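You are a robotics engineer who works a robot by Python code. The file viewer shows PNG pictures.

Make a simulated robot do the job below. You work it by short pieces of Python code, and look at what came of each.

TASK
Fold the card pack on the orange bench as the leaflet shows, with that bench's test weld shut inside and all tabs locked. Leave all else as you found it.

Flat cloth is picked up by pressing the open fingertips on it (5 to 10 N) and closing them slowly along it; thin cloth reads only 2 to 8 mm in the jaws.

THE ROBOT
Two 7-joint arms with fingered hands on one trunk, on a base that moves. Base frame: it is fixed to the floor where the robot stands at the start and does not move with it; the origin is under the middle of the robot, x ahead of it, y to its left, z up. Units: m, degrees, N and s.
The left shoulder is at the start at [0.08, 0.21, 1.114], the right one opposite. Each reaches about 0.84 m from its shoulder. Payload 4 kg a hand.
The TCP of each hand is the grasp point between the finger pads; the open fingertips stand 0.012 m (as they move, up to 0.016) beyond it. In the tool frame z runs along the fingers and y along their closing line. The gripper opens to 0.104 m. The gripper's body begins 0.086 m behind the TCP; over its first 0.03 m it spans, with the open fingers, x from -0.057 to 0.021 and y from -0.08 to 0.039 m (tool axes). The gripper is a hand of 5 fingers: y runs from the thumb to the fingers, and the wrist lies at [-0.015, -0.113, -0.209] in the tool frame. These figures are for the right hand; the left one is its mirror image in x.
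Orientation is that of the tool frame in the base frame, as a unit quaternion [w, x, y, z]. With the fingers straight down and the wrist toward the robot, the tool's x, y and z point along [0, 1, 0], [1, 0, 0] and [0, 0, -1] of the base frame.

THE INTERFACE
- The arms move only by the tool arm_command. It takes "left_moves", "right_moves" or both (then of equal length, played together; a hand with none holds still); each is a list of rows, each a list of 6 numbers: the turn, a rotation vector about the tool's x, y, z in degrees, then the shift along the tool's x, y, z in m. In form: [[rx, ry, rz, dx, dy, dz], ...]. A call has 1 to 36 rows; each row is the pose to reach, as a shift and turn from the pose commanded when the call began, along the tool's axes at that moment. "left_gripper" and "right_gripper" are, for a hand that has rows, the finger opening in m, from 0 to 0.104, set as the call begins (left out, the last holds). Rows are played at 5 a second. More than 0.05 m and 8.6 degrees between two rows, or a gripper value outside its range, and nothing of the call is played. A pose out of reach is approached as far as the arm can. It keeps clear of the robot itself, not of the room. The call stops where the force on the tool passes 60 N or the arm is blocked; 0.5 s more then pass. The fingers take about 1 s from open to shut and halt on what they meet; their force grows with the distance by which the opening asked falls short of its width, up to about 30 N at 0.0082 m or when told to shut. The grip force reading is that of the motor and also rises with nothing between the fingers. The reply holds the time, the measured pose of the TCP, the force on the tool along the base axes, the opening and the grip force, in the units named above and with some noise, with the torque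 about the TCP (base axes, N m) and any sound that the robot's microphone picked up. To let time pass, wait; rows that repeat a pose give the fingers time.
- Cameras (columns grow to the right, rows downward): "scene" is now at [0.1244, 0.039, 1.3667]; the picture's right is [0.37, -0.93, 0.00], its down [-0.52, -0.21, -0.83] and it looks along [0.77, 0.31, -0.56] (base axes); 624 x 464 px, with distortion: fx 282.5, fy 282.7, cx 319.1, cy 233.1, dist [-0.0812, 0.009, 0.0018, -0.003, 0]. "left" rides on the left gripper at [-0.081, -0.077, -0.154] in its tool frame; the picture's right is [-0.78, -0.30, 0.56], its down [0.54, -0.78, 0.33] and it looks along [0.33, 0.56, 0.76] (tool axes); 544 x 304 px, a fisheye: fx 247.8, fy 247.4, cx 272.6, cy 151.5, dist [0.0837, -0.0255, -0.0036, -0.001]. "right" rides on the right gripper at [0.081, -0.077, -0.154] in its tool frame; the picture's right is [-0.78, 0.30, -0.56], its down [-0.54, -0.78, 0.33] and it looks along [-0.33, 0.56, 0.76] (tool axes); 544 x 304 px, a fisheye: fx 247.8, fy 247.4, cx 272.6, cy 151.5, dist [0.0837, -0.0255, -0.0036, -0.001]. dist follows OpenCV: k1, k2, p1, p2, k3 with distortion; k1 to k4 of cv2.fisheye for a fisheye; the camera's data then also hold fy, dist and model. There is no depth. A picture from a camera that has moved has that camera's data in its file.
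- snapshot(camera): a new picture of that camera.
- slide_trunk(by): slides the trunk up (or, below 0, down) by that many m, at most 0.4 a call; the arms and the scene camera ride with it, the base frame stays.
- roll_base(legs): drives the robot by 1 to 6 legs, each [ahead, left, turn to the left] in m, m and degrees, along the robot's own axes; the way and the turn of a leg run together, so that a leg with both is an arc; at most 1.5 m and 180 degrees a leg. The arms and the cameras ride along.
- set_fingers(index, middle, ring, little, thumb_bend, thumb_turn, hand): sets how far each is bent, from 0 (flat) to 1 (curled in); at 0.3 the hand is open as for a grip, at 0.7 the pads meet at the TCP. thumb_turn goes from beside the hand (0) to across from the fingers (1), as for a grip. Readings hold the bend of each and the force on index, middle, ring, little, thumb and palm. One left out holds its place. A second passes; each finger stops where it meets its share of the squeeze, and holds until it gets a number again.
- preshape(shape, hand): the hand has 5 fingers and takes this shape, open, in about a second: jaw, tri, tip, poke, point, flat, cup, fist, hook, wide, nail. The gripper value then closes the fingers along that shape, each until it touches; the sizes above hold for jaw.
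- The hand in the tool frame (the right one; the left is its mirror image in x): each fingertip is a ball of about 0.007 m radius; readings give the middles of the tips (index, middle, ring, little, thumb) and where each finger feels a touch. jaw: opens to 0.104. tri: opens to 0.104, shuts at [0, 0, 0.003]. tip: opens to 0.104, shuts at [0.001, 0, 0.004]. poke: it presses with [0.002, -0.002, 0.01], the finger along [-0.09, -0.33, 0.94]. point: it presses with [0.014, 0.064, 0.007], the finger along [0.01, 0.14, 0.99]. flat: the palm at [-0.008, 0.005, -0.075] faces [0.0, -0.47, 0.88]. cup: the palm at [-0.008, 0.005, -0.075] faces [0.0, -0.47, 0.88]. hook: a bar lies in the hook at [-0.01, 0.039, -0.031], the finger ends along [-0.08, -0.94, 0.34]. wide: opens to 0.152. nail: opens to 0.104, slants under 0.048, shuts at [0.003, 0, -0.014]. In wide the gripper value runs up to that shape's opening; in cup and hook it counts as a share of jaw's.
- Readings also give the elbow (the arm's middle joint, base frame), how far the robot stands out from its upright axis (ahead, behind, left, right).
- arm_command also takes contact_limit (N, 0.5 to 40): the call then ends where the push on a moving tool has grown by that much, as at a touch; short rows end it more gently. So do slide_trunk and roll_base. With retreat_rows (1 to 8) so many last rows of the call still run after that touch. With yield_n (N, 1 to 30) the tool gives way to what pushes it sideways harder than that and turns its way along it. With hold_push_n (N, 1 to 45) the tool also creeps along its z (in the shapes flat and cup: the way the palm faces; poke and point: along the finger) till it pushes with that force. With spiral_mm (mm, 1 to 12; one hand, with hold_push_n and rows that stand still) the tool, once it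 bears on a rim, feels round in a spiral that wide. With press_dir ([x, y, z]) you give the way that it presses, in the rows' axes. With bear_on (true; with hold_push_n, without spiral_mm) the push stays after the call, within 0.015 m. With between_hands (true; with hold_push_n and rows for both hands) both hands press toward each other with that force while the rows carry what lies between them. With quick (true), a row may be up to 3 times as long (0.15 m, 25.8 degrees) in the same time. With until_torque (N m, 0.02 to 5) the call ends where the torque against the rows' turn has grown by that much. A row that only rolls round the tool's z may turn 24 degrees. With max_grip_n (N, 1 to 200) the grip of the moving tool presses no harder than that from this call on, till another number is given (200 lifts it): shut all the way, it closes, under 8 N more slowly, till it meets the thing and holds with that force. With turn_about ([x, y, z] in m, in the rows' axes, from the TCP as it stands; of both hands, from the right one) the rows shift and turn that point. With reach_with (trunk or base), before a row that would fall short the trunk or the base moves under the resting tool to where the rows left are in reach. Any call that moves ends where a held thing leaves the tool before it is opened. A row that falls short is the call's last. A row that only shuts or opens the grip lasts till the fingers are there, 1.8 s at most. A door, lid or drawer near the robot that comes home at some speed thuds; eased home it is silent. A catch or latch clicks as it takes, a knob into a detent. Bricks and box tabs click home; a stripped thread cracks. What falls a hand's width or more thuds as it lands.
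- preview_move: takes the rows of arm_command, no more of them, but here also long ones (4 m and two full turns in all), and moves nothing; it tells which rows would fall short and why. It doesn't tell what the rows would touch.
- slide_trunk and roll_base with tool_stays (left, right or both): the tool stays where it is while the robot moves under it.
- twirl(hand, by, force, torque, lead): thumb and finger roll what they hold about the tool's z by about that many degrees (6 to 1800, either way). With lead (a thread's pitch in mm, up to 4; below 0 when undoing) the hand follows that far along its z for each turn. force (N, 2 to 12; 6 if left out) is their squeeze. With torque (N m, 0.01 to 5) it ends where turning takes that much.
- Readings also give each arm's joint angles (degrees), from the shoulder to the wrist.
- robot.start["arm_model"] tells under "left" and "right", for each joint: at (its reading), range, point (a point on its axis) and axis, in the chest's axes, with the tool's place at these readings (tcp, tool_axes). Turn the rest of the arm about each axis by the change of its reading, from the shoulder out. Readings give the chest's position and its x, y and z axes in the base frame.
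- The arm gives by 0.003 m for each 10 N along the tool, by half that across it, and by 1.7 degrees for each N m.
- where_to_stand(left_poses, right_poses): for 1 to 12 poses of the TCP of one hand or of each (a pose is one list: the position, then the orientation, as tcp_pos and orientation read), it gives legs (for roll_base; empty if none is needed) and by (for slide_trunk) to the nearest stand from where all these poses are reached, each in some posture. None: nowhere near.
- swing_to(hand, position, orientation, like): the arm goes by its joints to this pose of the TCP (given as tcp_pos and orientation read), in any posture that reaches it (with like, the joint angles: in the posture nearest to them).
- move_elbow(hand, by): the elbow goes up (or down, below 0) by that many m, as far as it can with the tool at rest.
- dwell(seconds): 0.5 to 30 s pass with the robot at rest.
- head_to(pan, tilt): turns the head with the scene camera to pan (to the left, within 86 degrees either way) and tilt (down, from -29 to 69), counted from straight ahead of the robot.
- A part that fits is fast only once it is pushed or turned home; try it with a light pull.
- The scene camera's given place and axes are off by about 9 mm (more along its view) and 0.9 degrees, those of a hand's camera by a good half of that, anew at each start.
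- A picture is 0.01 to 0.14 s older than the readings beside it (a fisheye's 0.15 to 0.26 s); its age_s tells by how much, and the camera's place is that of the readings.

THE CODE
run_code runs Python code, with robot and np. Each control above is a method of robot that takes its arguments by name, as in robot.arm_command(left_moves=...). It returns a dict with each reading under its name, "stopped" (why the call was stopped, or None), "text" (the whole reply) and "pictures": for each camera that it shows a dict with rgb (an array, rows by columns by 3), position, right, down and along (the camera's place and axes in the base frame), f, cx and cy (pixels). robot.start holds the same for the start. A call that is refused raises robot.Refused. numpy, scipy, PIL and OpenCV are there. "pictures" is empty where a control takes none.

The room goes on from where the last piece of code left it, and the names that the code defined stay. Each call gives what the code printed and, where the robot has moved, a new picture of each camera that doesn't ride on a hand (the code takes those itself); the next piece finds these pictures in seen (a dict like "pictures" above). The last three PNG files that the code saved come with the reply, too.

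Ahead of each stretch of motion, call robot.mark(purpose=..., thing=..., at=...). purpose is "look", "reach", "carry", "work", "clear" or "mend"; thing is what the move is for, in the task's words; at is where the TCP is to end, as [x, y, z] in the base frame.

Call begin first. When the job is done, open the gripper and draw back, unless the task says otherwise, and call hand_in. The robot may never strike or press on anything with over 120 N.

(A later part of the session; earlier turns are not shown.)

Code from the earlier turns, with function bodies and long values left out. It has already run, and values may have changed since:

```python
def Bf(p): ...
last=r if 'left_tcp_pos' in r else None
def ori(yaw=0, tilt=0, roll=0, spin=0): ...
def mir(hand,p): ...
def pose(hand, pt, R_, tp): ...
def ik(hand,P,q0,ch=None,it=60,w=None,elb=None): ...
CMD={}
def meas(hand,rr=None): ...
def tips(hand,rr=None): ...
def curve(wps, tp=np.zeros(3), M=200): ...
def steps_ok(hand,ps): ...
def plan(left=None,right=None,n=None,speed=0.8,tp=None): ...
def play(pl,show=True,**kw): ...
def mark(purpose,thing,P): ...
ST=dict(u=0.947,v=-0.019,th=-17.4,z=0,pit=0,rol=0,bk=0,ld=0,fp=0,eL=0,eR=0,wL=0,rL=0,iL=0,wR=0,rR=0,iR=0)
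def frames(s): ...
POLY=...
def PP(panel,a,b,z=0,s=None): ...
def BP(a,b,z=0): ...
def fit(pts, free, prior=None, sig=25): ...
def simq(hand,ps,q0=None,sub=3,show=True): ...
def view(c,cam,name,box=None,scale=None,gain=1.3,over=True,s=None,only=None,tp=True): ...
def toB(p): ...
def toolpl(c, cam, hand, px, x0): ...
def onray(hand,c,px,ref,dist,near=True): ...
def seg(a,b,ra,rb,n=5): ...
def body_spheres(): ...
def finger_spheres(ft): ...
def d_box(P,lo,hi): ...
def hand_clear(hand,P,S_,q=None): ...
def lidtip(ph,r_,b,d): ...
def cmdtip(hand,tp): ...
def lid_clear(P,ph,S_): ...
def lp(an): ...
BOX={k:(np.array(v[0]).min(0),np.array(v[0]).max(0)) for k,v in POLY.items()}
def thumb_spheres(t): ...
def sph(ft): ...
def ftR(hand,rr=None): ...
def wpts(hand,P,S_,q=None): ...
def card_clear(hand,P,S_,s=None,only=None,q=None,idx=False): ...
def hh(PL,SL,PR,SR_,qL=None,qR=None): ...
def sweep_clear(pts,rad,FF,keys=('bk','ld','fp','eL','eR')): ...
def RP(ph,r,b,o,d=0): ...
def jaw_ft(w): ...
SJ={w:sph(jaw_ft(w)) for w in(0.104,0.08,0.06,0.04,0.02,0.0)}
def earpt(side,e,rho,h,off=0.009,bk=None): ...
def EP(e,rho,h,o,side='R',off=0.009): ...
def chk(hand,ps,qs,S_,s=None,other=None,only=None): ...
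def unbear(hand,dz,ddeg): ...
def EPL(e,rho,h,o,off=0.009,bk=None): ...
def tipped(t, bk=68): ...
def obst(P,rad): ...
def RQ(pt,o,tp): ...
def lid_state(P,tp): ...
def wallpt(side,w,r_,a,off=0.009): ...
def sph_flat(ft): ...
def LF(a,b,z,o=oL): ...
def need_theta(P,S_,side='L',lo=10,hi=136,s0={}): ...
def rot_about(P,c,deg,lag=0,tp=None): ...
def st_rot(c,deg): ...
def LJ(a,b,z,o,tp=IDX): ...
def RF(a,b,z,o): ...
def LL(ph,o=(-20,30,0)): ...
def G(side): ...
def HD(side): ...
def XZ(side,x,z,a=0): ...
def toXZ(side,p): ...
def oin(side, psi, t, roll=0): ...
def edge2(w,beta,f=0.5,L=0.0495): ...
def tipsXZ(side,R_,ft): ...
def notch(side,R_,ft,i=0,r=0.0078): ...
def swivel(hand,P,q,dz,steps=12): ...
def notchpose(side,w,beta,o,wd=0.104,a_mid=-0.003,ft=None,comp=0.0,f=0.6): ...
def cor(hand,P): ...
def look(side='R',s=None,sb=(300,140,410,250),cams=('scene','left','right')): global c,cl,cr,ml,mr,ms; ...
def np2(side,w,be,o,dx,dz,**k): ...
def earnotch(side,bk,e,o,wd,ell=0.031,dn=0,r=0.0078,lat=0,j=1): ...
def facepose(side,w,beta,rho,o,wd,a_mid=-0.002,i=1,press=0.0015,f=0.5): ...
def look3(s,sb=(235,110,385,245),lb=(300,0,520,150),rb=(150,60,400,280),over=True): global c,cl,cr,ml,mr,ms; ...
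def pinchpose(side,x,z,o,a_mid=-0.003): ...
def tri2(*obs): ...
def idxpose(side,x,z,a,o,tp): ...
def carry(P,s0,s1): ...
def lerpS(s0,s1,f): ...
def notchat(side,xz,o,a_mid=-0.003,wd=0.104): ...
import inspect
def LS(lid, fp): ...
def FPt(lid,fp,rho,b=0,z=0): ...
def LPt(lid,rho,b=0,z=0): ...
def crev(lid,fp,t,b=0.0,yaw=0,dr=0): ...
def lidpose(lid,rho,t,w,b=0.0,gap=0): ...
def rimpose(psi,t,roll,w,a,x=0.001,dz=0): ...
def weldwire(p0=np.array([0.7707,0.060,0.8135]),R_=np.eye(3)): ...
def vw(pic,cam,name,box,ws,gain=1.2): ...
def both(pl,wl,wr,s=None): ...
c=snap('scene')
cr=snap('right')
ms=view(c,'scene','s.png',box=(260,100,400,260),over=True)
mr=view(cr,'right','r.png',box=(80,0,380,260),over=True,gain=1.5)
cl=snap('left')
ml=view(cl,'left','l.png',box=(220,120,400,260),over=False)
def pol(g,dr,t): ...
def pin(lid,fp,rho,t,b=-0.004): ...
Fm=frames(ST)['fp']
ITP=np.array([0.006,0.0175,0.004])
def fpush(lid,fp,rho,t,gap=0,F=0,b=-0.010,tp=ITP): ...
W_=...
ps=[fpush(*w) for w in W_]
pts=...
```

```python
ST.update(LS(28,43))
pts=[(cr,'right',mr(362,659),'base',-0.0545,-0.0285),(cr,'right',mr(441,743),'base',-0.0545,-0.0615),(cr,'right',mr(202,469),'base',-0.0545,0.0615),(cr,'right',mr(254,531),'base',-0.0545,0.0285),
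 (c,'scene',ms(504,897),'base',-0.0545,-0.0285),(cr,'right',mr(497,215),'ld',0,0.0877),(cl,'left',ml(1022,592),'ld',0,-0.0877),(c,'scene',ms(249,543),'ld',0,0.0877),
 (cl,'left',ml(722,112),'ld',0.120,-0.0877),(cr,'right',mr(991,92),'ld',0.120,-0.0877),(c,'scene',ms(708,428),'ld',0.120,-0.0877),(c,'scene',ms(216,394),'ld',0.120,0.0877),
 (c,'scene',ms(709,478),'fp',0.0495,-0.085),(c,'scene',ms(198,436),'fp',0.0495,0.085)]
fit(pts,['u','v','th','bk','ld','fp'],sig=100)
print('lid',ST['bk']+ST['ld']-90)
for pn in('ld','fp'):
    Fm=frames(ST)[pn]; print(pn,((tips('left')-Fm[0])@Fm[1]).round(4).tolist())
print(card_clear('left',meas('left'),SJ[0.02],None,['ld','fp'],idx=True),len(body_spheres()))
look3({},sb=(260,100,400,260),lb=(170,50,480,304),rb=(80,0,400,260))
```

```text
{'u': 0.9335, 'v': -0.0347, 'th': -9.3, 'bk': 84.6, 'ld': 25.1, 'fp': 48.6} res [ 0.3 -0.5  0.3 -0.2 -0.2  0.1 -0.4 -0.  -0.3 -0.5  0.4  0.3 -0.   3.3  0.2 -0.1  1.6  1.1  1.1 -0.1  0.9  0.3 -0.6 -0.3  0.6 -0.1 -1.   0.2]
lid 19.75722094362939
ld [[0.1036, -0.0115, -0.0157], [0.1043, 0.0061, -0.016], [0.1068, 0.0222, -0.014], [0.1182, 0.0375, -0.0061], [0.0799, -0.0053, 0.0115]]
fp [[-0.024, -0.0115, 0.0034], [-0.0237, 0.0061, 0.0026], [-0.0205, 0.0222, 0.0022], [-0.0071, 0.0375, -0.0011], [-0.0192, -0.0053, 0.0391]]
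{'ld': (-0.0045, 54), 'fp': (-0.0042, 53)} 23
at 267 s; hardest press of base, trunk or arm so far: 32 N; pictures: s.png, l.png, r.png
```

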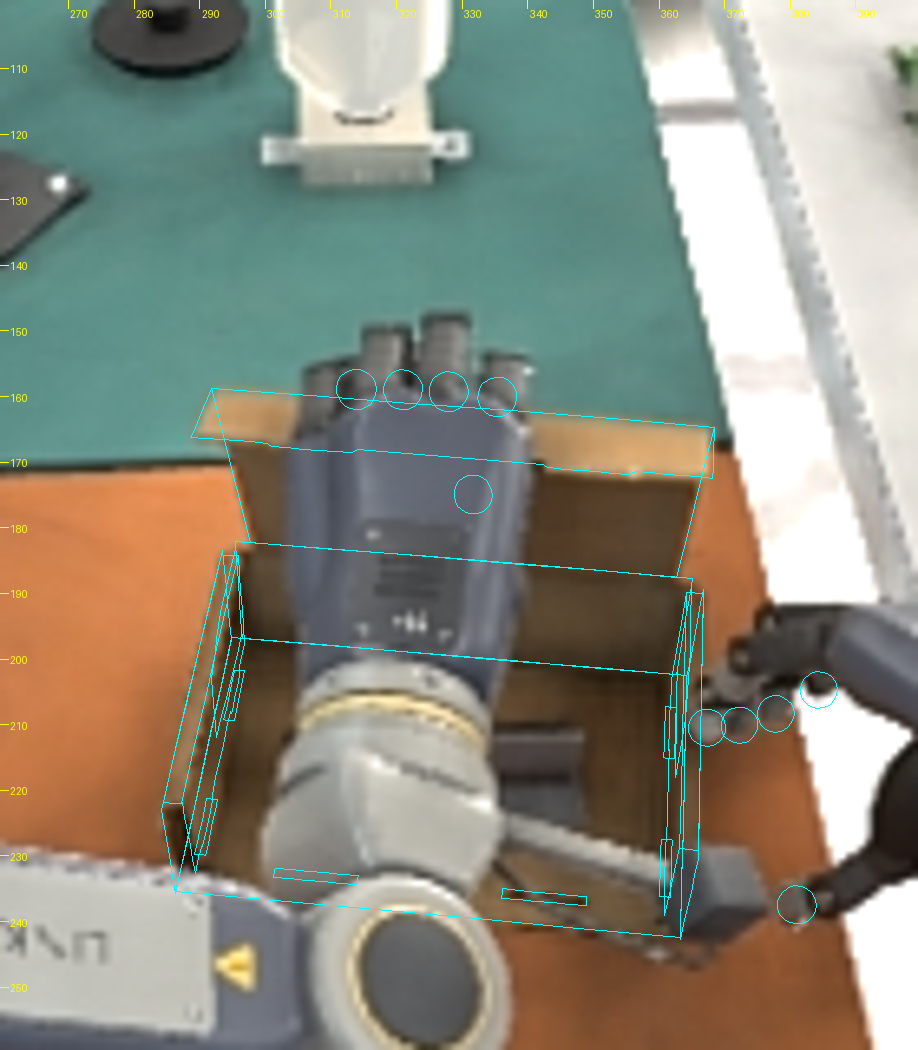

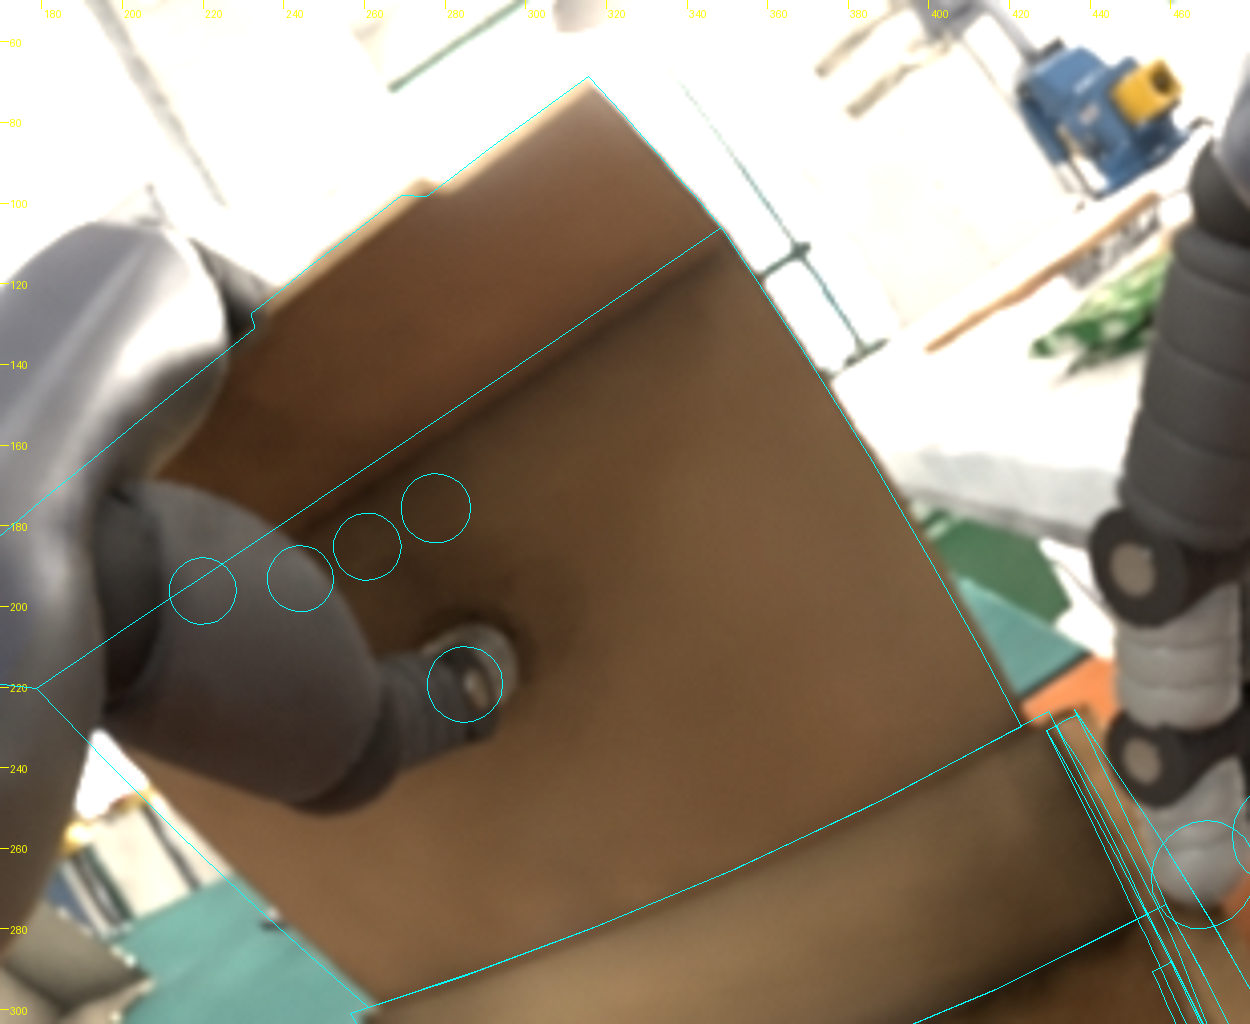

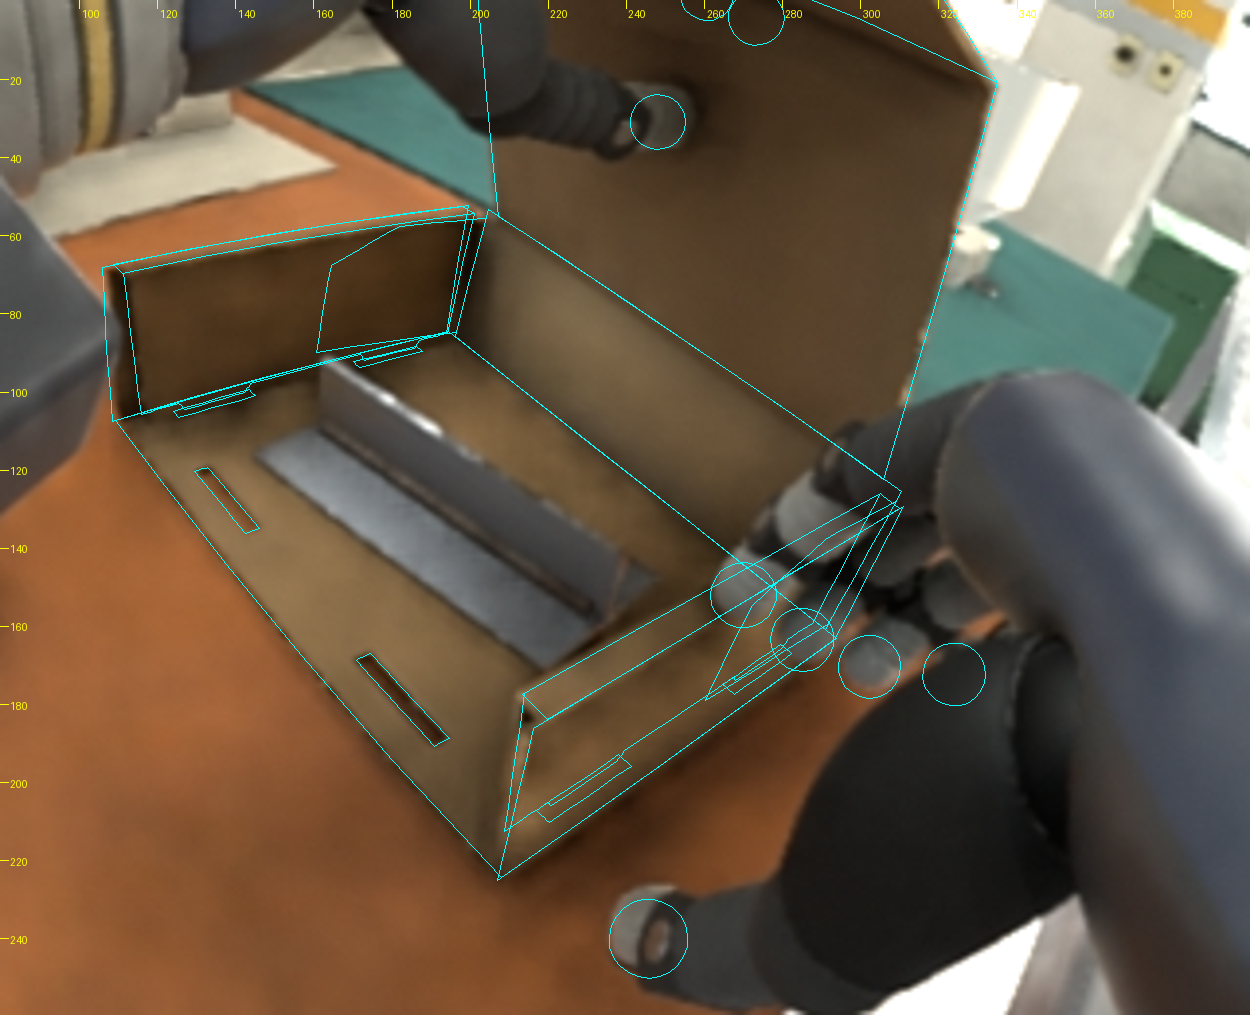

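```python
# measured shut shape of the fingers
FT0=np.array([[0.0063,0.0039,0.0037],[-0.0113,0.0033,0.0036],[-0.028,0.0037,0.0002],[-0.0425,0.0055,-0.0126],[0.0003,-0.0037,0.002]]); S0=sph(FT0)
ea=BP(1,0,0)-BP(0,0,0); eb=BP(0,1,0)-BP(0,0,0)
STn={**ST,'bk':89}
def LSn(lid,fp,bk=89): return {'bk':bk,'ld':90+lid-bk,'fp':fp}
def ftip(lid,fp,rho,t,b=-0.006,gap=0,bk=89,tp=FT0[0]): return pose('left',PP('fp',rho,b,-0.009-gap,{**ST,**LSn(lid,fp,bk)}),ori(ST['th'],t),tp)
LPs=[(40,45,0.048,50),(38,65,0.047,46),(45,76,0.044,42),(60,79,0.042,40),(75,82,0.040,40),(88,88,0.037,40)]
q=np.array(last['left_joint angles'],float); LW=[]
for w in LPs:
    P=ftip(*w); q,e=ik('left',P,q); LW.append(wpts('left',P,S0,q)); print(w,q.round().astype(int).tolist(),round(e,4),card_clear('left',P,S0,LSn(*w[:2]),['base','ld','fp']),hand_clear('left',P,S0,q))
def backpose(psi,t,roll,S_,tp,b,z):
    P=pose('right',BP(0.085,b,z),oin('R',psi,t,roll),tp)
    for i in range(6):
        d=min(card_clear('right',P,S_,LSn(45,45),['bk']).values()); P=(P[0]-ea*d,P[1])
    return P
res=[]; qR0=np.array(last['right_joint angles'],float)
for psi in (0,15,30,45,60,75,90):
  for t in (-25,-15,-5,5):
    for roll in (-20,-10,0,10,20):
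      for w,S_,ft in((0,S0,FT0),(0.06,SJ[0.06],jaw_ft(0.06))):
            P=backpose(psi,t,roll,S_,ft[0],-0.008,0.036)
            k=card_clear('right',P,S_,LSn(45,45),['bk'],idx=True)['bk'][1]; pts,rad=wpts('right',P,S_); pc=toB(pts[k])
            if pc[2]>0.056 or pc[1]<-0.035: continue
            q=qR0
            for kk in (0.33,0.66,1): q,e=ik('right',curve([CMD['right'],P])[0](kk),q)
            if e>1e-3: continue
            hc=hand_clear('right',P,S_,q); b_,rb=wpts('right',P,S_,q)
            cl_=[min(card_clear('right',P,S_,LSn(l,45),['ld','fp'],q).values()) for l in (30,38)]
            h=min((np.linalg.norm(a_[:,None]-b_[None],axis=2)-ra[:,None]-rb[None]).min() for a_,ra in LW)
            res.append((round(float(min(hc['bench']/0.012,hc['helm']/0.04,h/0.03,cl_[1]/0.008,q[3]/25,1.5)),2),psi,t,roll,w,k,pc.round(3).tolist(),cl_,hc['bench'],hc['helm'],round(float(h),3),q.round().astype(int).tolist()))
res.sort(key=lambda r:-r[0])
for r in res[:30]: print(r)
```

```text
(40, 45, 0.048, 50) [14, 69, -115, 105, -25, -90, 107] 0.0 {'base': 0.146, 'ld': 0.0418, 'fp': -0.0061} {'bench': 0.147, 'slab': 0.1929, 'helm': 0.2803, 'leaf': 0.1752, 'weld': 0.144}
(38, 65, 0.047, 46) [14, 69, -114, 105, -20, -87, 106] 0.0 {'base': 0.1352, 'ld': 0.0409, 'fp': -0.0035} {'bench': 0.1368, 'slab': 0.1927, 'helm': 0.2801, 'leaf': 0.1734, 'weld': 0.1353}
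(45, 76, 0.044, 42) [14, 68, -114, 104, -18, -86, 106] 0.0 {'base': 0.113, 'ld': 0.0336, 'fp': -0.0008} {'bench': 0.1151, 'slab': 0.1858, 'helm': 0.2847, 'leaf': 0.1729, 'weld': 0.1144}
(60, 79, 0.042, 40) [14, 65, -117, 101, -20, -85, 108] 0.0 {'base': 0.0778, 'ld': 0.0225, 'fp': -0.0} {'bench': 0.0792, 'slab': 0.1682, 'helm': 0.2939, 'leaf': 0.1679, 'weld': 0.0798}
(75, 82, 0.04, 40) [13, 61, -121, 96, -24, -84, 113] 0.0 {'base': 0.0418, 'ld': 0.0111, 'fp': 0.0} {'bench': 0.0423, 'slab': 0.1497, 'helm': 0.3002, 'leaf': 0.1637, 'weld': 0.0501}
(88, 88, 0.037, 40) [12, 58, -122, 90, -26, -81, 116] 0.0 {'base': 0.0104, 'ld': -0.0017, 'fp': -0.003} {'bench': 0.012, 'slab': 0.1378, 'helm': 0.2914, 'leaf': 0.165, 'weld': 0.0346}
(0.2, 90, -5, 0, 0.06, 29, [0.078, -0.003, 0.049], [0.0014, 0.0016], 0.0308, 0.0737, 0.099, [10, 75, -77, 22, 104, -71, -77])
(0.07, 60, 5, 20, 0, 57, [0.081, -0.032, 0.052], [0.0005, 0.0006], 0.0226, 0.0478, 0.088, [11, 70, -68, 19, 109, -64, -53])
(0.07, 90, -15, 0, 0.06, 29, [0.078, -0.001, 0.047], [0.0006, 0.0006], 0.0307, 0.1101, 0.077, [5, 78, -81, 19, 98, -74, -71])
(0.06, 75, 5, 10, 0, 57, [0.081, -0.032, 0.053], [0.0004, 0.0005], 0.0281, 0.0622, 0.086, [8, 72, -70, 15, 110, -68, -69])
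(0.05, 90, 5, 0, 0, 57, [0.081, -0.032, 0.053], [0.0002, 0.0004], 0.0311, 0.0699, 0.095, [8, 73, -71, 16, 110, -70, -85])
(0.04, 90, -25, -20, 0.06, 28, [0.078, 0.01, 0.055], [-0.0094, 0.0003], 0.0311, 0.1125, 0.013, [15, 78, -91, 52, 74, -60, -43])
(0.04, 90, -25, -10, 0, 26, [0.079, 0.028, 0.055], [-0.0013, 0.0003], 0.0311, 0.1429, 0.013, [1, 78, -86, 27, 85, -66, -56])
(0.03, 0, -5, -20, 0, 57, [0.081, -0.0, 0.056], [-0.0018, 0.0002], 0.0311, 0.1629, 0.002, [-5, 70, -71, 35, 26, -77, 48])
(0.03, 90, -25, -10, 0.06, 28, [0.078, 0.01, 0.056], [0.0001, 0.0002], 0.0311, 0.1227, 0.031, [8, 79, -87, 36, 85, -68, -54])
(0.0, 60, 5, 10, 0, 57, [0.081, -0.03, 0.053], [-0.0012, 0.0], 0.0281, 0.0562, 0.061, [18, 68, -72, 35, 99, -55, -45])
(-0.01, 0, -25, 0, 0, 56, [0.08, -0.011, 0.052], [-0.0006, -0.0001], 0.0311, 0.1454, 0.075, [-2, 76, -70, 22, 60, -74, 33])
(-0.01, 90, -15, 0, 0, 28, [0.078, 0.014, 0.053], [-0.0001, -0.0001], 0.0311, 0.1408, 0.054, [-4, 79, -79, 7, 99, -73, -75])
(-0.03, 45, 5, 20, 0, 57, [0.081, -0.029, 0.052], [-0.0008, -0.0002], 0.0226, 0.0474, 0.065, [21, 65, -71, 39, 96, -50, -27])
(-0.05, 0, -25, -10, 0, 56, [0.08, -0.008, 0.052], [-0.0008, -0.0004], 0.0311, 0.1958, 0.046, [-14, 79, -70, 4, 54, -75, 29])
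(-0.05, 0, -25, 10, 0, 56, [0.08, -0.014, 0.051], [-0.0008, -0.0004], 0.0284, 0.1131, 0.102, [6, 73, -70, 30, 66, -70, 32])
(-0.05, 90, -5, -10, 0.06, 29, [0.078, -0.003, 0.048], [-0.0032, -0.0004], 0.0311, 0.0683, 0.085, [20, 73, -80, 42, 97, -60, -70])
(-0.06, 30, -25, 10, 0, 56, [0.08, -0.017, 0.051], [-0.0009, -0.0005], 0.0284, 0.1391, 0.086, [-4, 78, -73, 6, 85, -70, -13])
(-0.06, 75, 5, 0, 0, 57, [0.081, -0.031, 0.053], [-0.0028, -0.0005], 0.0311, 0.0635, 0.065, [17, 69, -74, 35, 102, -57, -62])
(-0.07, 15, -25, 10, 0, 56, [0.08, -0.016, 0.051], [-0.001, -0.0006], 0.0284, 0.1192, 0.097, [3, 76, -72, 21, 76, -69, 11])
(-0.09, 15, -25, 0, 0, 56, [0.08, -0.013, 0.052], [-0.0012, -0.0007], 0.0311, 0.146, 0.078, [-2, 77, -74, 19, 67, -71, 16])
(-0.09, 45, 5, 10, 0, 57, [0.081, -0.027, 0.053], [-0.0035, -0.0007], 0.0281, 0.0652, 0.036, [23, 65, -75, 48, 84, -46, -18])
(-0.14, 30, -25, 0, 0, 56, [0.08, -0.015, 0.052], [-0.0016, -0.0011], 0.0311, 0.1493, 0.075, [-4, 78, -77, 16, 74, -70, -2])
(-0.15, 45, -25, 0, 0, 56, [0.08, -0.016, 0.052], [-0.0018, -0.0012], 0.0311, 0.1557, 0.056, [-6, 79, -78, 11, 81, -70, -20])
(-0.15, 60, -25, 0, 0, 56, [0.08, -0.017, 0.052], [-0.0017, -0.0012], 0.0311, 0.1669, 0.042, [-9, 80, -79, 4, 86, -71, -40])
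(-0.24, 15, -5, -20, 0, 57, [0.081, -0.006, 0.056], [-0.0067, -0.0019], 0.0311, 0.1397, 0.012, [2, 69, -76, 45, 30, -71, 38])
(-0.36, 75, -25, 0, 0.06, 30, [0.077, -0.008, 0.036], [-0.0049, -0.0029], 0.0306, 0.1316, 0.043, [2, 80, -84, 22, 89, -75, -48])
(-0.55, 30, -5, -20, 0, 57, [0.081, -0.012, 0.056], [-0.019, -0.0044], 0.0311, 0.1191, 0.016, [9, 69, -80, 52, 36, -63, 25])
(-0.57, 90, -5, -20, 0, 57, [0.081, -0.029, 0.056], [-0.0217, -0.0046], 0.0311, 0.0873, 0.049, [20, 71, -83, 50, 88, -49, -64])
(-0.74, 45, -5, -20, 0, 57, [0.081, -0.017, 0.056], [-0.019, -0.0059], 0.0311, 0.1073, -0.017, [14, 70, -84, 56, 45, -55, 10])
(-0.75, 75, -5, -20, 0, 57, [0.081, -0.026, 0.056], [-0.0119, -0.006], 0.0311, 0.0945, 0.011, [20, 71, -86, 55, 74, -45, -37])
at 267 s; hardest press of base, trunk or arm so far: 32 N; pictures: none, as the robot has not moved
```

```python
WO=0.086; SO=sph(jaw_ft(WO)); TH=jaw_ft(WO)[4]; RT=0.0075
def thp(lid,fp,t,alpha=None,rho=None,gap=0,b=-0.015,bk=None,F=0):
    s={**ST,**LSn(lid,fp,bk or ST['bk'])}
    if alpha is not None: r_,z_=0.0485+(RT+gap)*np.sin(np.radians(alpha)),-0.002-(RT+gap)*np.cos(np.radians(alpha))
    else: r_,z_=rho-0.001,-0.002-RT-gap
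    p=PP('fp',r_,b,z_,s); d=PP('ld',0,b,0,s)-p; d/=np.linalg.norm(d)
    return pose('left',p+d*F*0.0007,ori(ST['th'],t),TH)
qR_=np.array(last['right_joint angles'],float); MR=meas('right'); q=np.array(last['left_joint angles'],float)
for w in [dict(lid=14,fp=45,t=55,alpha=50,gap=0.012),dict(lid=14,fp=45,t=55,alpha=50),dict(lid=12,fp=70,t=48,alpha=20),dict(lid=30,fp=74,t=42,rho=0.0485),dict(lid=50,fp=76,t=37,rho=0.045),dict(lid=70,fp=77,t=33,rho=0.0415),dict(lid=82,fp=78,t=31,rho=0.0395),dict(lid=88,fp=80,t=30,rho=0.038)]:
    P=thp(**w); q,e=ik('left',P,q); s=LSn(w['lid'],w['fp'],ST['bk'])
    pts,rad=wpts('left',P,SO); F=frames({**ST,**s})['fp']; d=d_box((pts-F[0])@F[1],[0,-0.0877,-0.002],[0.0485,0.0877,0])-rad
    print(toB(P[0]).round(3),q.round().astype(int).tolist(),'thumb',d[-11:].round(4)[:6],card_clear('left',P,SO,s,['ld','base']),'hh',hh(P,SO,MR,SJ[0.06],q,qR_),min(hand_clear('left',P,SO,q).values()),'tip',toB(PP('fp',0.052,0,0,{**ST,**s})).round(4)[::2])
PH=thp(14,45,55,alpha=50,gap=0.014); L0=CMD['left']
tp0=toB(L0[0]+L0[1]@mir('left',TH)); print(tp0,toB(PH[0]+PH[1]@mir('left',TH)))
Lw=[pose('left',BP(0.012,-0.008,0.118),ori(ST['th'],61),TH),pose('left',BP(-0.024,-0.013,0.165),ori(ST['th'],57),TH),PH]
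pl=plan(left=Lw,n=7)
for i,P in enumerate(pl['left']):
    print([ (card_clear('left',P,S_,LSn(l,46,ST['bk']),['ld','fp'])) for S_,l in(((SJ[0.04] if i==0 else SJ[0.06] if i==1 else SO),20),((SJ[0.04] if i==0 else SJ[0.06] if i==1 else SO),12))],hh(P,SO,MR,SJ[0.06],None,qR_))
```

```text
[ 0.023 -0.015  0.26 ] [10, 82, -103, 96, -14, -79, 102] thumb [0.0115 0.0198 0.029  0.029  0.0388 0.0487] {'base': 0.2088, 'ld': 0.0571} hh 0.0686 0.1931 tip [-0.0016  0.1984]
[ 0.027 -0.015  0.249] [10, 81, -104, 94, -15, -78, 104] thumb [-0.0005  0.0084  0.0181  0.0181  0.028   0.0379] {'base': 0.1974, 'ld': 0.0467} hh 0.0607 0.1937 tip [-0.0016  0.1984]
[ 0.03  -0.015  0.228] [10, 81, -102, 93, -8, -75, 100] thumb [-0.0005  0.0084  0.0181  0.0181  0.028   0.0379] {'base': 0.1807, 'ld': 0.0439} hh 0.0633 0.1828 tip [-0.0043  0.1798]
[-0.001 -0.015  0.193] [10, 78, -103, 97, -5, -78, 99] thumb [-0.0005  0.0085  0.0182  0.0182  0.0281  0.038 ] {'base': 0.1486, 'ld': 0.0404} hh 0.0494 0.1507 tip [-0.0389  0.1463]
[-0.023 -0.015  0.146] [11, 74, -106, 98, -4, -79, 101] thumb [-0.0005  0.0095  0.0194  0.0194  0.0292  0.039 ] {'base': 0.1055, 'ld': 0.037} hh 0.0356 0.1076 tip [-0.063   0.1011]
[-0.031 -0.015  0.096] [10, 70, -109, 94, -5, -76, 103] thumb [-0.0005  0.0088  0.0182  0.0182  0.0263  0.0345] {'base': 0.0584, 'ld': 0.0326} hh 0.0318 0.0603 tip [-0.0704  0.0514]
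[-0.028 -0.015  0.066] [10, 68, -110, 90, -5, -73, 104] thumb [-0.0005  0.0075  0.0155  0.0155  0.0219  0.0283] {'base': 0.0294, 'ld': 0.0181} hh 0.0377 0.0314 tip [-0.0661  0.0214]
[-0.024 -0.015  0.051] [9, 67, -111, 87, -5, -71, 105] thumb [-0.0005  0.0064  0.0132  0.0132  0.0183  0.0235] {'base': 0.0153, 'ld': 0.0089} hh 0.0427 0.0174 tip [-0.0602  0.0067]
[ 0.021  -0.0039  0.0938] [-0.0045 -0.015   0.2187]
[{'ld': 0.0089, 'fp': 0.0066}, {'ld': -0.0019, 'fp': -0.004}] 0.0513
[{'ld': 0.0197, 'fp': 0.0151}, {'ld': 0.0231, 'fp': 0.0174}] 0.0377
[{'ld': 0.0409, 'fp': 0.0243}, {'ld': 0.0524, 'fp': 0.036}] 0.0317
[{'ld': 0.0469, 'fp': 0.0154}, {'ld': 0.0635, 'fp': 0.0359}] 0.0363
[{'ld': 0.0476, 'fp': -0.0028}, {'ld': 0.0622, 'fp': 0.0199}] 0.0463
[{'ld': 0.0509, 'fp': 0.0097}, {'ld': 0.0611, 'fp': 0.0081}] 0.0612
[{'ld': 0.0538, 'fp': 0.022}, {'ld': 0.0612, 'fp': 0.0101}] 0.07
at 267 s; hardest press of base, trunk or arm so far: 32 N; pictures: none, as the robot has not moved
```

```python
PH=pose('left',BP(-0.016,-0.015,0.214),ori(ST['th'],55),TH)
Lw=[pose('left',BP(0.006,-0.006,0.110),ori(ST['th'],62),TH),pose('left',BP(-0.034,-0.010,0.150),ori(ST['th'],58),TH),pose('left',BP(-0.040,-0.013,0.192),ori(ST['th'],56),TH),PH]
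pl=plan(left=Lw,n=9); qL=simq('left',pl['left'],show=False)
wS=[0.02,0.03,0.04,0.06,0.08,0.08,0.08,0.08,0.08]
for i,P in enumerate(pl['left']):
    print(toB(P[0]+P[1]@mir('left',TH)).round(3),[min(card_clear('left',P,S_,LSn(l,47,ST['bk']),['ld','fp']).values()) for S_ in(SJ[wS[i]],SO) for l in(12,20,26)],hh(P,SO,MR,SJ[0.06],qL[i],qR_))
```

```text
[ 0.014 -0.005  0.102] [-0.0074, -0.006, -0.0029, -0.0002, 0.0038, 0.0039] 0.0545
[-0.001 -0.007  0.116] [-0.0078, 0.0036, 0.0064, 0.0139, 0.022, 0.0103] 0.043
[-0.018 -0.009  0.13 ] [-0.0012, 0.0141, 0.0121, 0.02, 0.0359, 0.02] 0.0364
[-0.031 -0.01   0.144] [0.0142, 0.0253, 0.0115, 0.0272, 0.0364, 0.0205] 0.036
[-0.037 -0.011  0.162] [0.0377, 0.0215, 0.0063, 0.0407, 0.0245, 0.0091] 0.0398
[-0.039 -0.012  0.183] [0.0341, 0.012, 0.0003, 0.0366, 0.0142, 0.0007] 0.0485
[-0.038 -0.014  0.199] [0.0297, 0.0137, 0.0136, 0.0314, 0.0141, 0.0117] 0.0574
[-0.025 -0.015  0.209] [0.0199, 0.0141, 0.0242, 0.0206, 0.0124, 0.0214] 0.0626
[-0.016 -0.015  0.214] [0.0146, 0.0182, 0.0315, 0.0145, 0.0156, 0.0286] 0.0659
at 267 s; hardest press of base, trunk or arm so far: 32 N; pictures: none, as the robot has not moved
```

```python
mark('mend','front flap of the lid',PH)
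rr=play(pl,left_gripper=WO)
print(np.array(last['left_fingertips']),toB(tips('left')[4]),toXZ('R',tips('right')[0]))
look3(LS(16,46),sb=(260,100,400,260),lb=(200,100,500,304),rb=(80,0,400,260))
```

```text
t 270.1 stopped: None
  > right_touch: [[0.0039, 0.0395, 0.0106], -, -, -, -]
  > left joints allow a turn about the tool's z of: [60.0, -170.0]
  > hardest press of base, trunk or arm so far: 32 N
  > stops so far: 1
left [ 0.9433 -0.0497  1.0607] err [1.3 1.5 1. ] 0.5deg F [ 1.1 -0.7 -1.1] ff [0.0, 0.0, 0.0, 0.1, 0.0, 0.1] q [10, 81, -103, 98, -15, -81, 102] elb [0.73 0.3  1.15]
right [ 0.8732 -0.1486  0.8521] err [ 1.  -4.   9.7] 2.3deg F [ 2.5 -2.   9.4] ff [9.6, 0.0, 0.0, 0.1, 0.0, 0.1] q [78, 44, -95, 97, 69, -37, -5] elb [ 0.47 -0.4   0.97]
[[-0.0056  0.0503  0.0043]
 [ 0.011   0.0493  0.0041]
 [ 0.0275  0.0496  0.0001]
 [ 0.0426  0.051  -0.0153]
 [-0.0002 -0.0506  0.0038]] [-0.0141 -0.0136  0.2149] [ 0.0017  0.0596 -0.0119]
at 270 s; hardest press of base, trunk or arm so far: 32 N; pictures: scene, s.png, l.png, r.png
```

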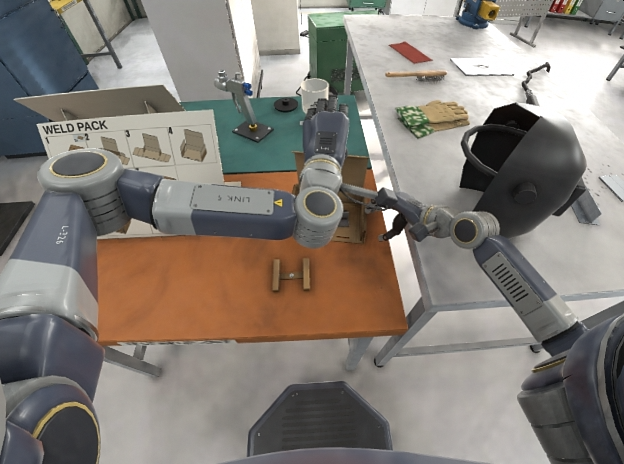

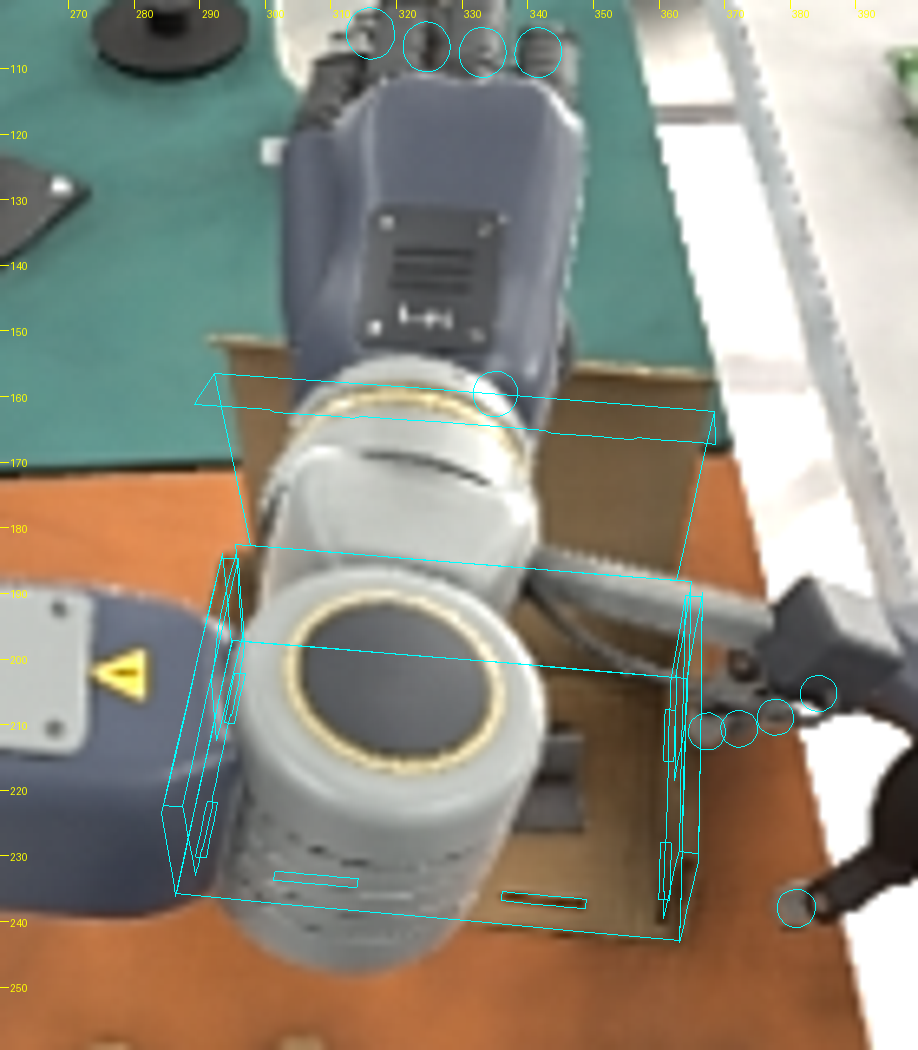

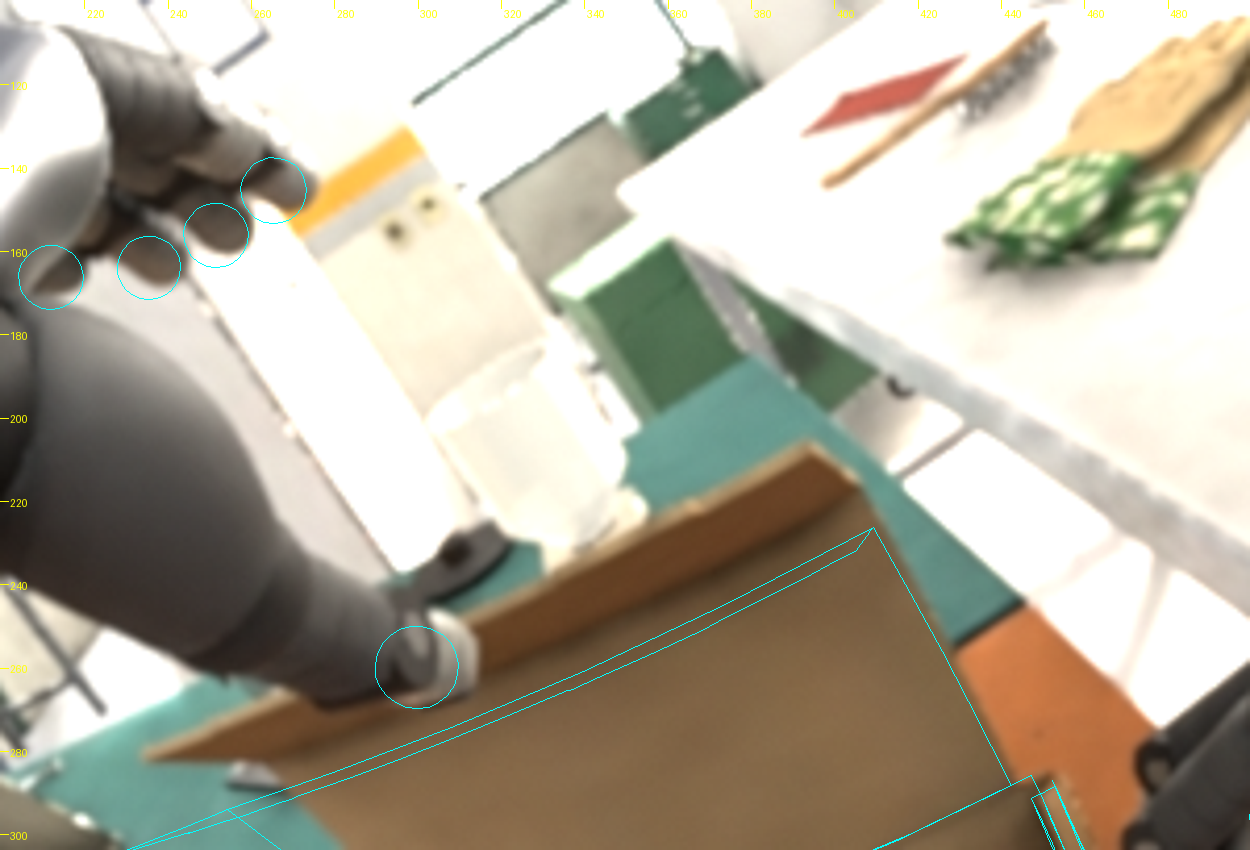

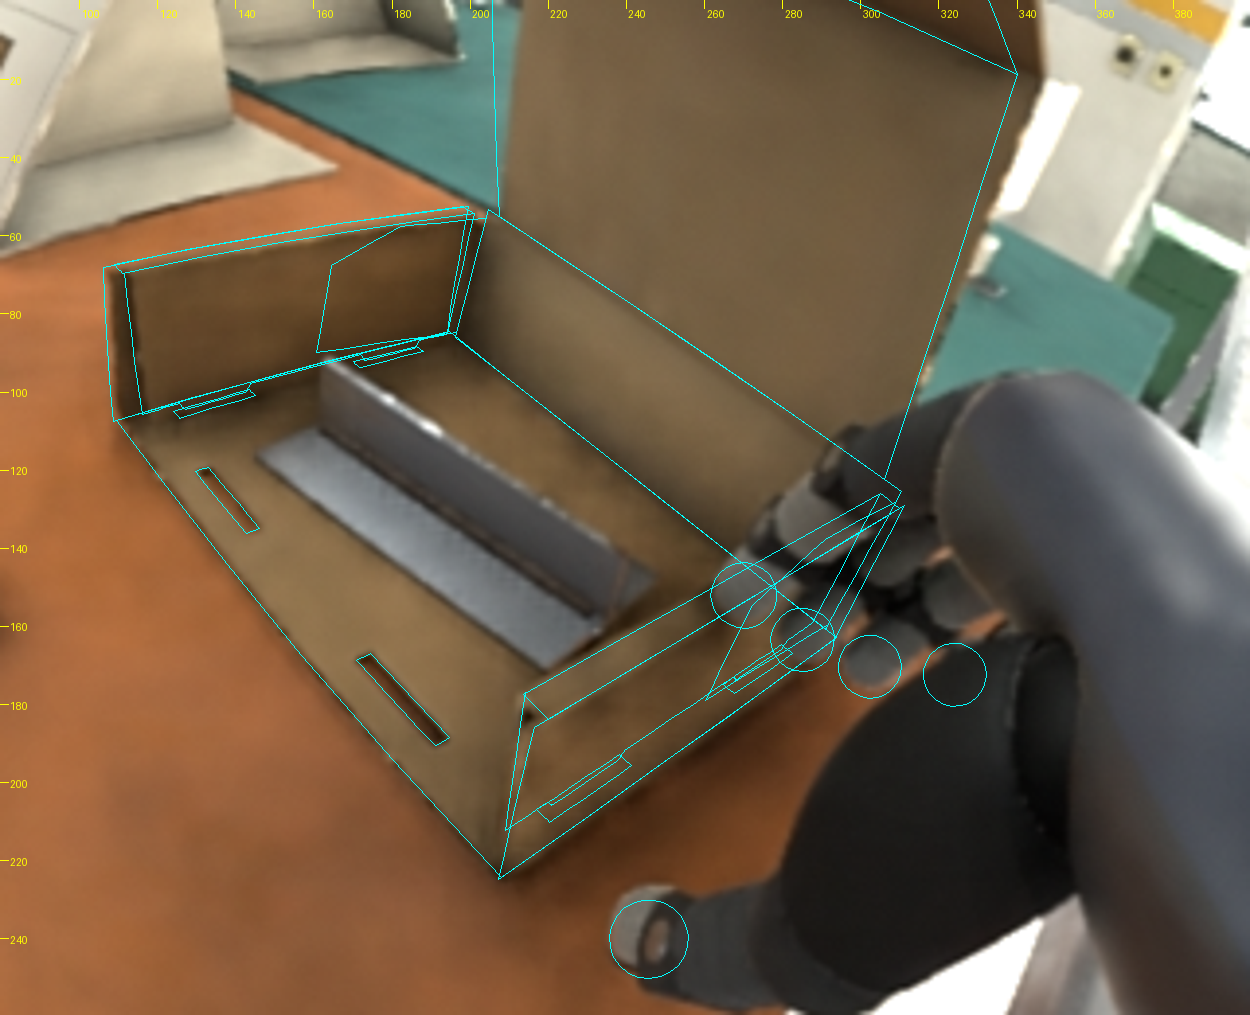

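```python
src=inspect.getsource(frames).replace('[0.122,0,0]','[0.1205,0,0]'); exec(src)
POLY['ld']=[[(0,-0.0877),(0.1205,-0.0877),(0.1205,0.0877),(0,0.0877),(0,-0.0877)]]; BOX['ld']=(np.array([0,-0.0877]),np.array([0.1205,0.0877]))
ST.update(LS(9,41))
pts=[(cr,'right',mr(364,659),'base',-0.0545,-0.0285),(cr,'right',mr(441,743),'base',-0.0545,-0.0615),(cr,'right',mr(203,469),'base',-0.0545,0.0615),(cr,'right',mr(255,531),'base',-0.0545,0.0285),
 (c,'scene',ms(504,897),'base',-0.0545,-0.0285),(c,'scene',ms(587,905),'base',-0.0545,-0.0615),(cr,'right',mr(497,215),'ld',0,0.0877),(cl,'left',ml(1012,785),'ld',0,-0.0877),(c,'scene',ms(249,545),'ld',0,0.0877),
 (cl,'left',ml(861,487),'ld',0.1205,-0.0877),(cr,'right',mr(1045,80),'ld',0.1205,-0.0877),(cl,'left',ml(272,767),'ld',0.1205,0.0877),
 (cl,'left',ml(812,450),'fp',0.05,-0.085),(cl,'left',ml(142,758),'fp',0.05,0.085),(c,'scene',ms(716,380),'fp',0.05,-0.085),(c,'scene',ms(206,340),'fp',0.05,0.085)]
fit(pts,['u','v','th','bk','ld','fp'],sig=100)
print('lid',ST['bk']+ST['ld']-90)
for px,sp in(((812,450),(716,380)),((142,758),(206,340))): x,e=tri2((cl,'left',ml(*px)),(c,'scene',ms(*sp))); print(toB(x).round(4),e)
print('model edge',toB(PP('fp',0.05,0,0)).round(4))
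look3({},sb=(280,130,380,180),lb=(220,180,440,304),rb=(80,0,400,260))
```

```text
{'u': 0.9331, 'v': -0.0353, 'th': -9.9, 'bk': 82.0, 'ld': 16.8, 'fp': 42.3} res [-0.4 -0.3 -0.3  0.2  0.   0.1 -0.4  0.  -0.3  0.1 -0.1  0.2  2.8  0.8  0.8 -1.   1.  -0.5 -0.3 -0.6  2.2 -0.6 -5.  -1.2  0.4 -0.1 -2.7  1.   1.  -0.4  0.2
 -0.7]
lid 8.757563607157039
[ 0.0171 -0.0839  0.2033] [1.0, 1.0]
[0.0211 0.0858 0.2006] [1.4, 1.4]
model edge [ 0.0177 -0.      0.2035]
at 270 s; hardest press of base, trunk or arm so far: 32 N; pictures: s.png, l.png, r.png
```

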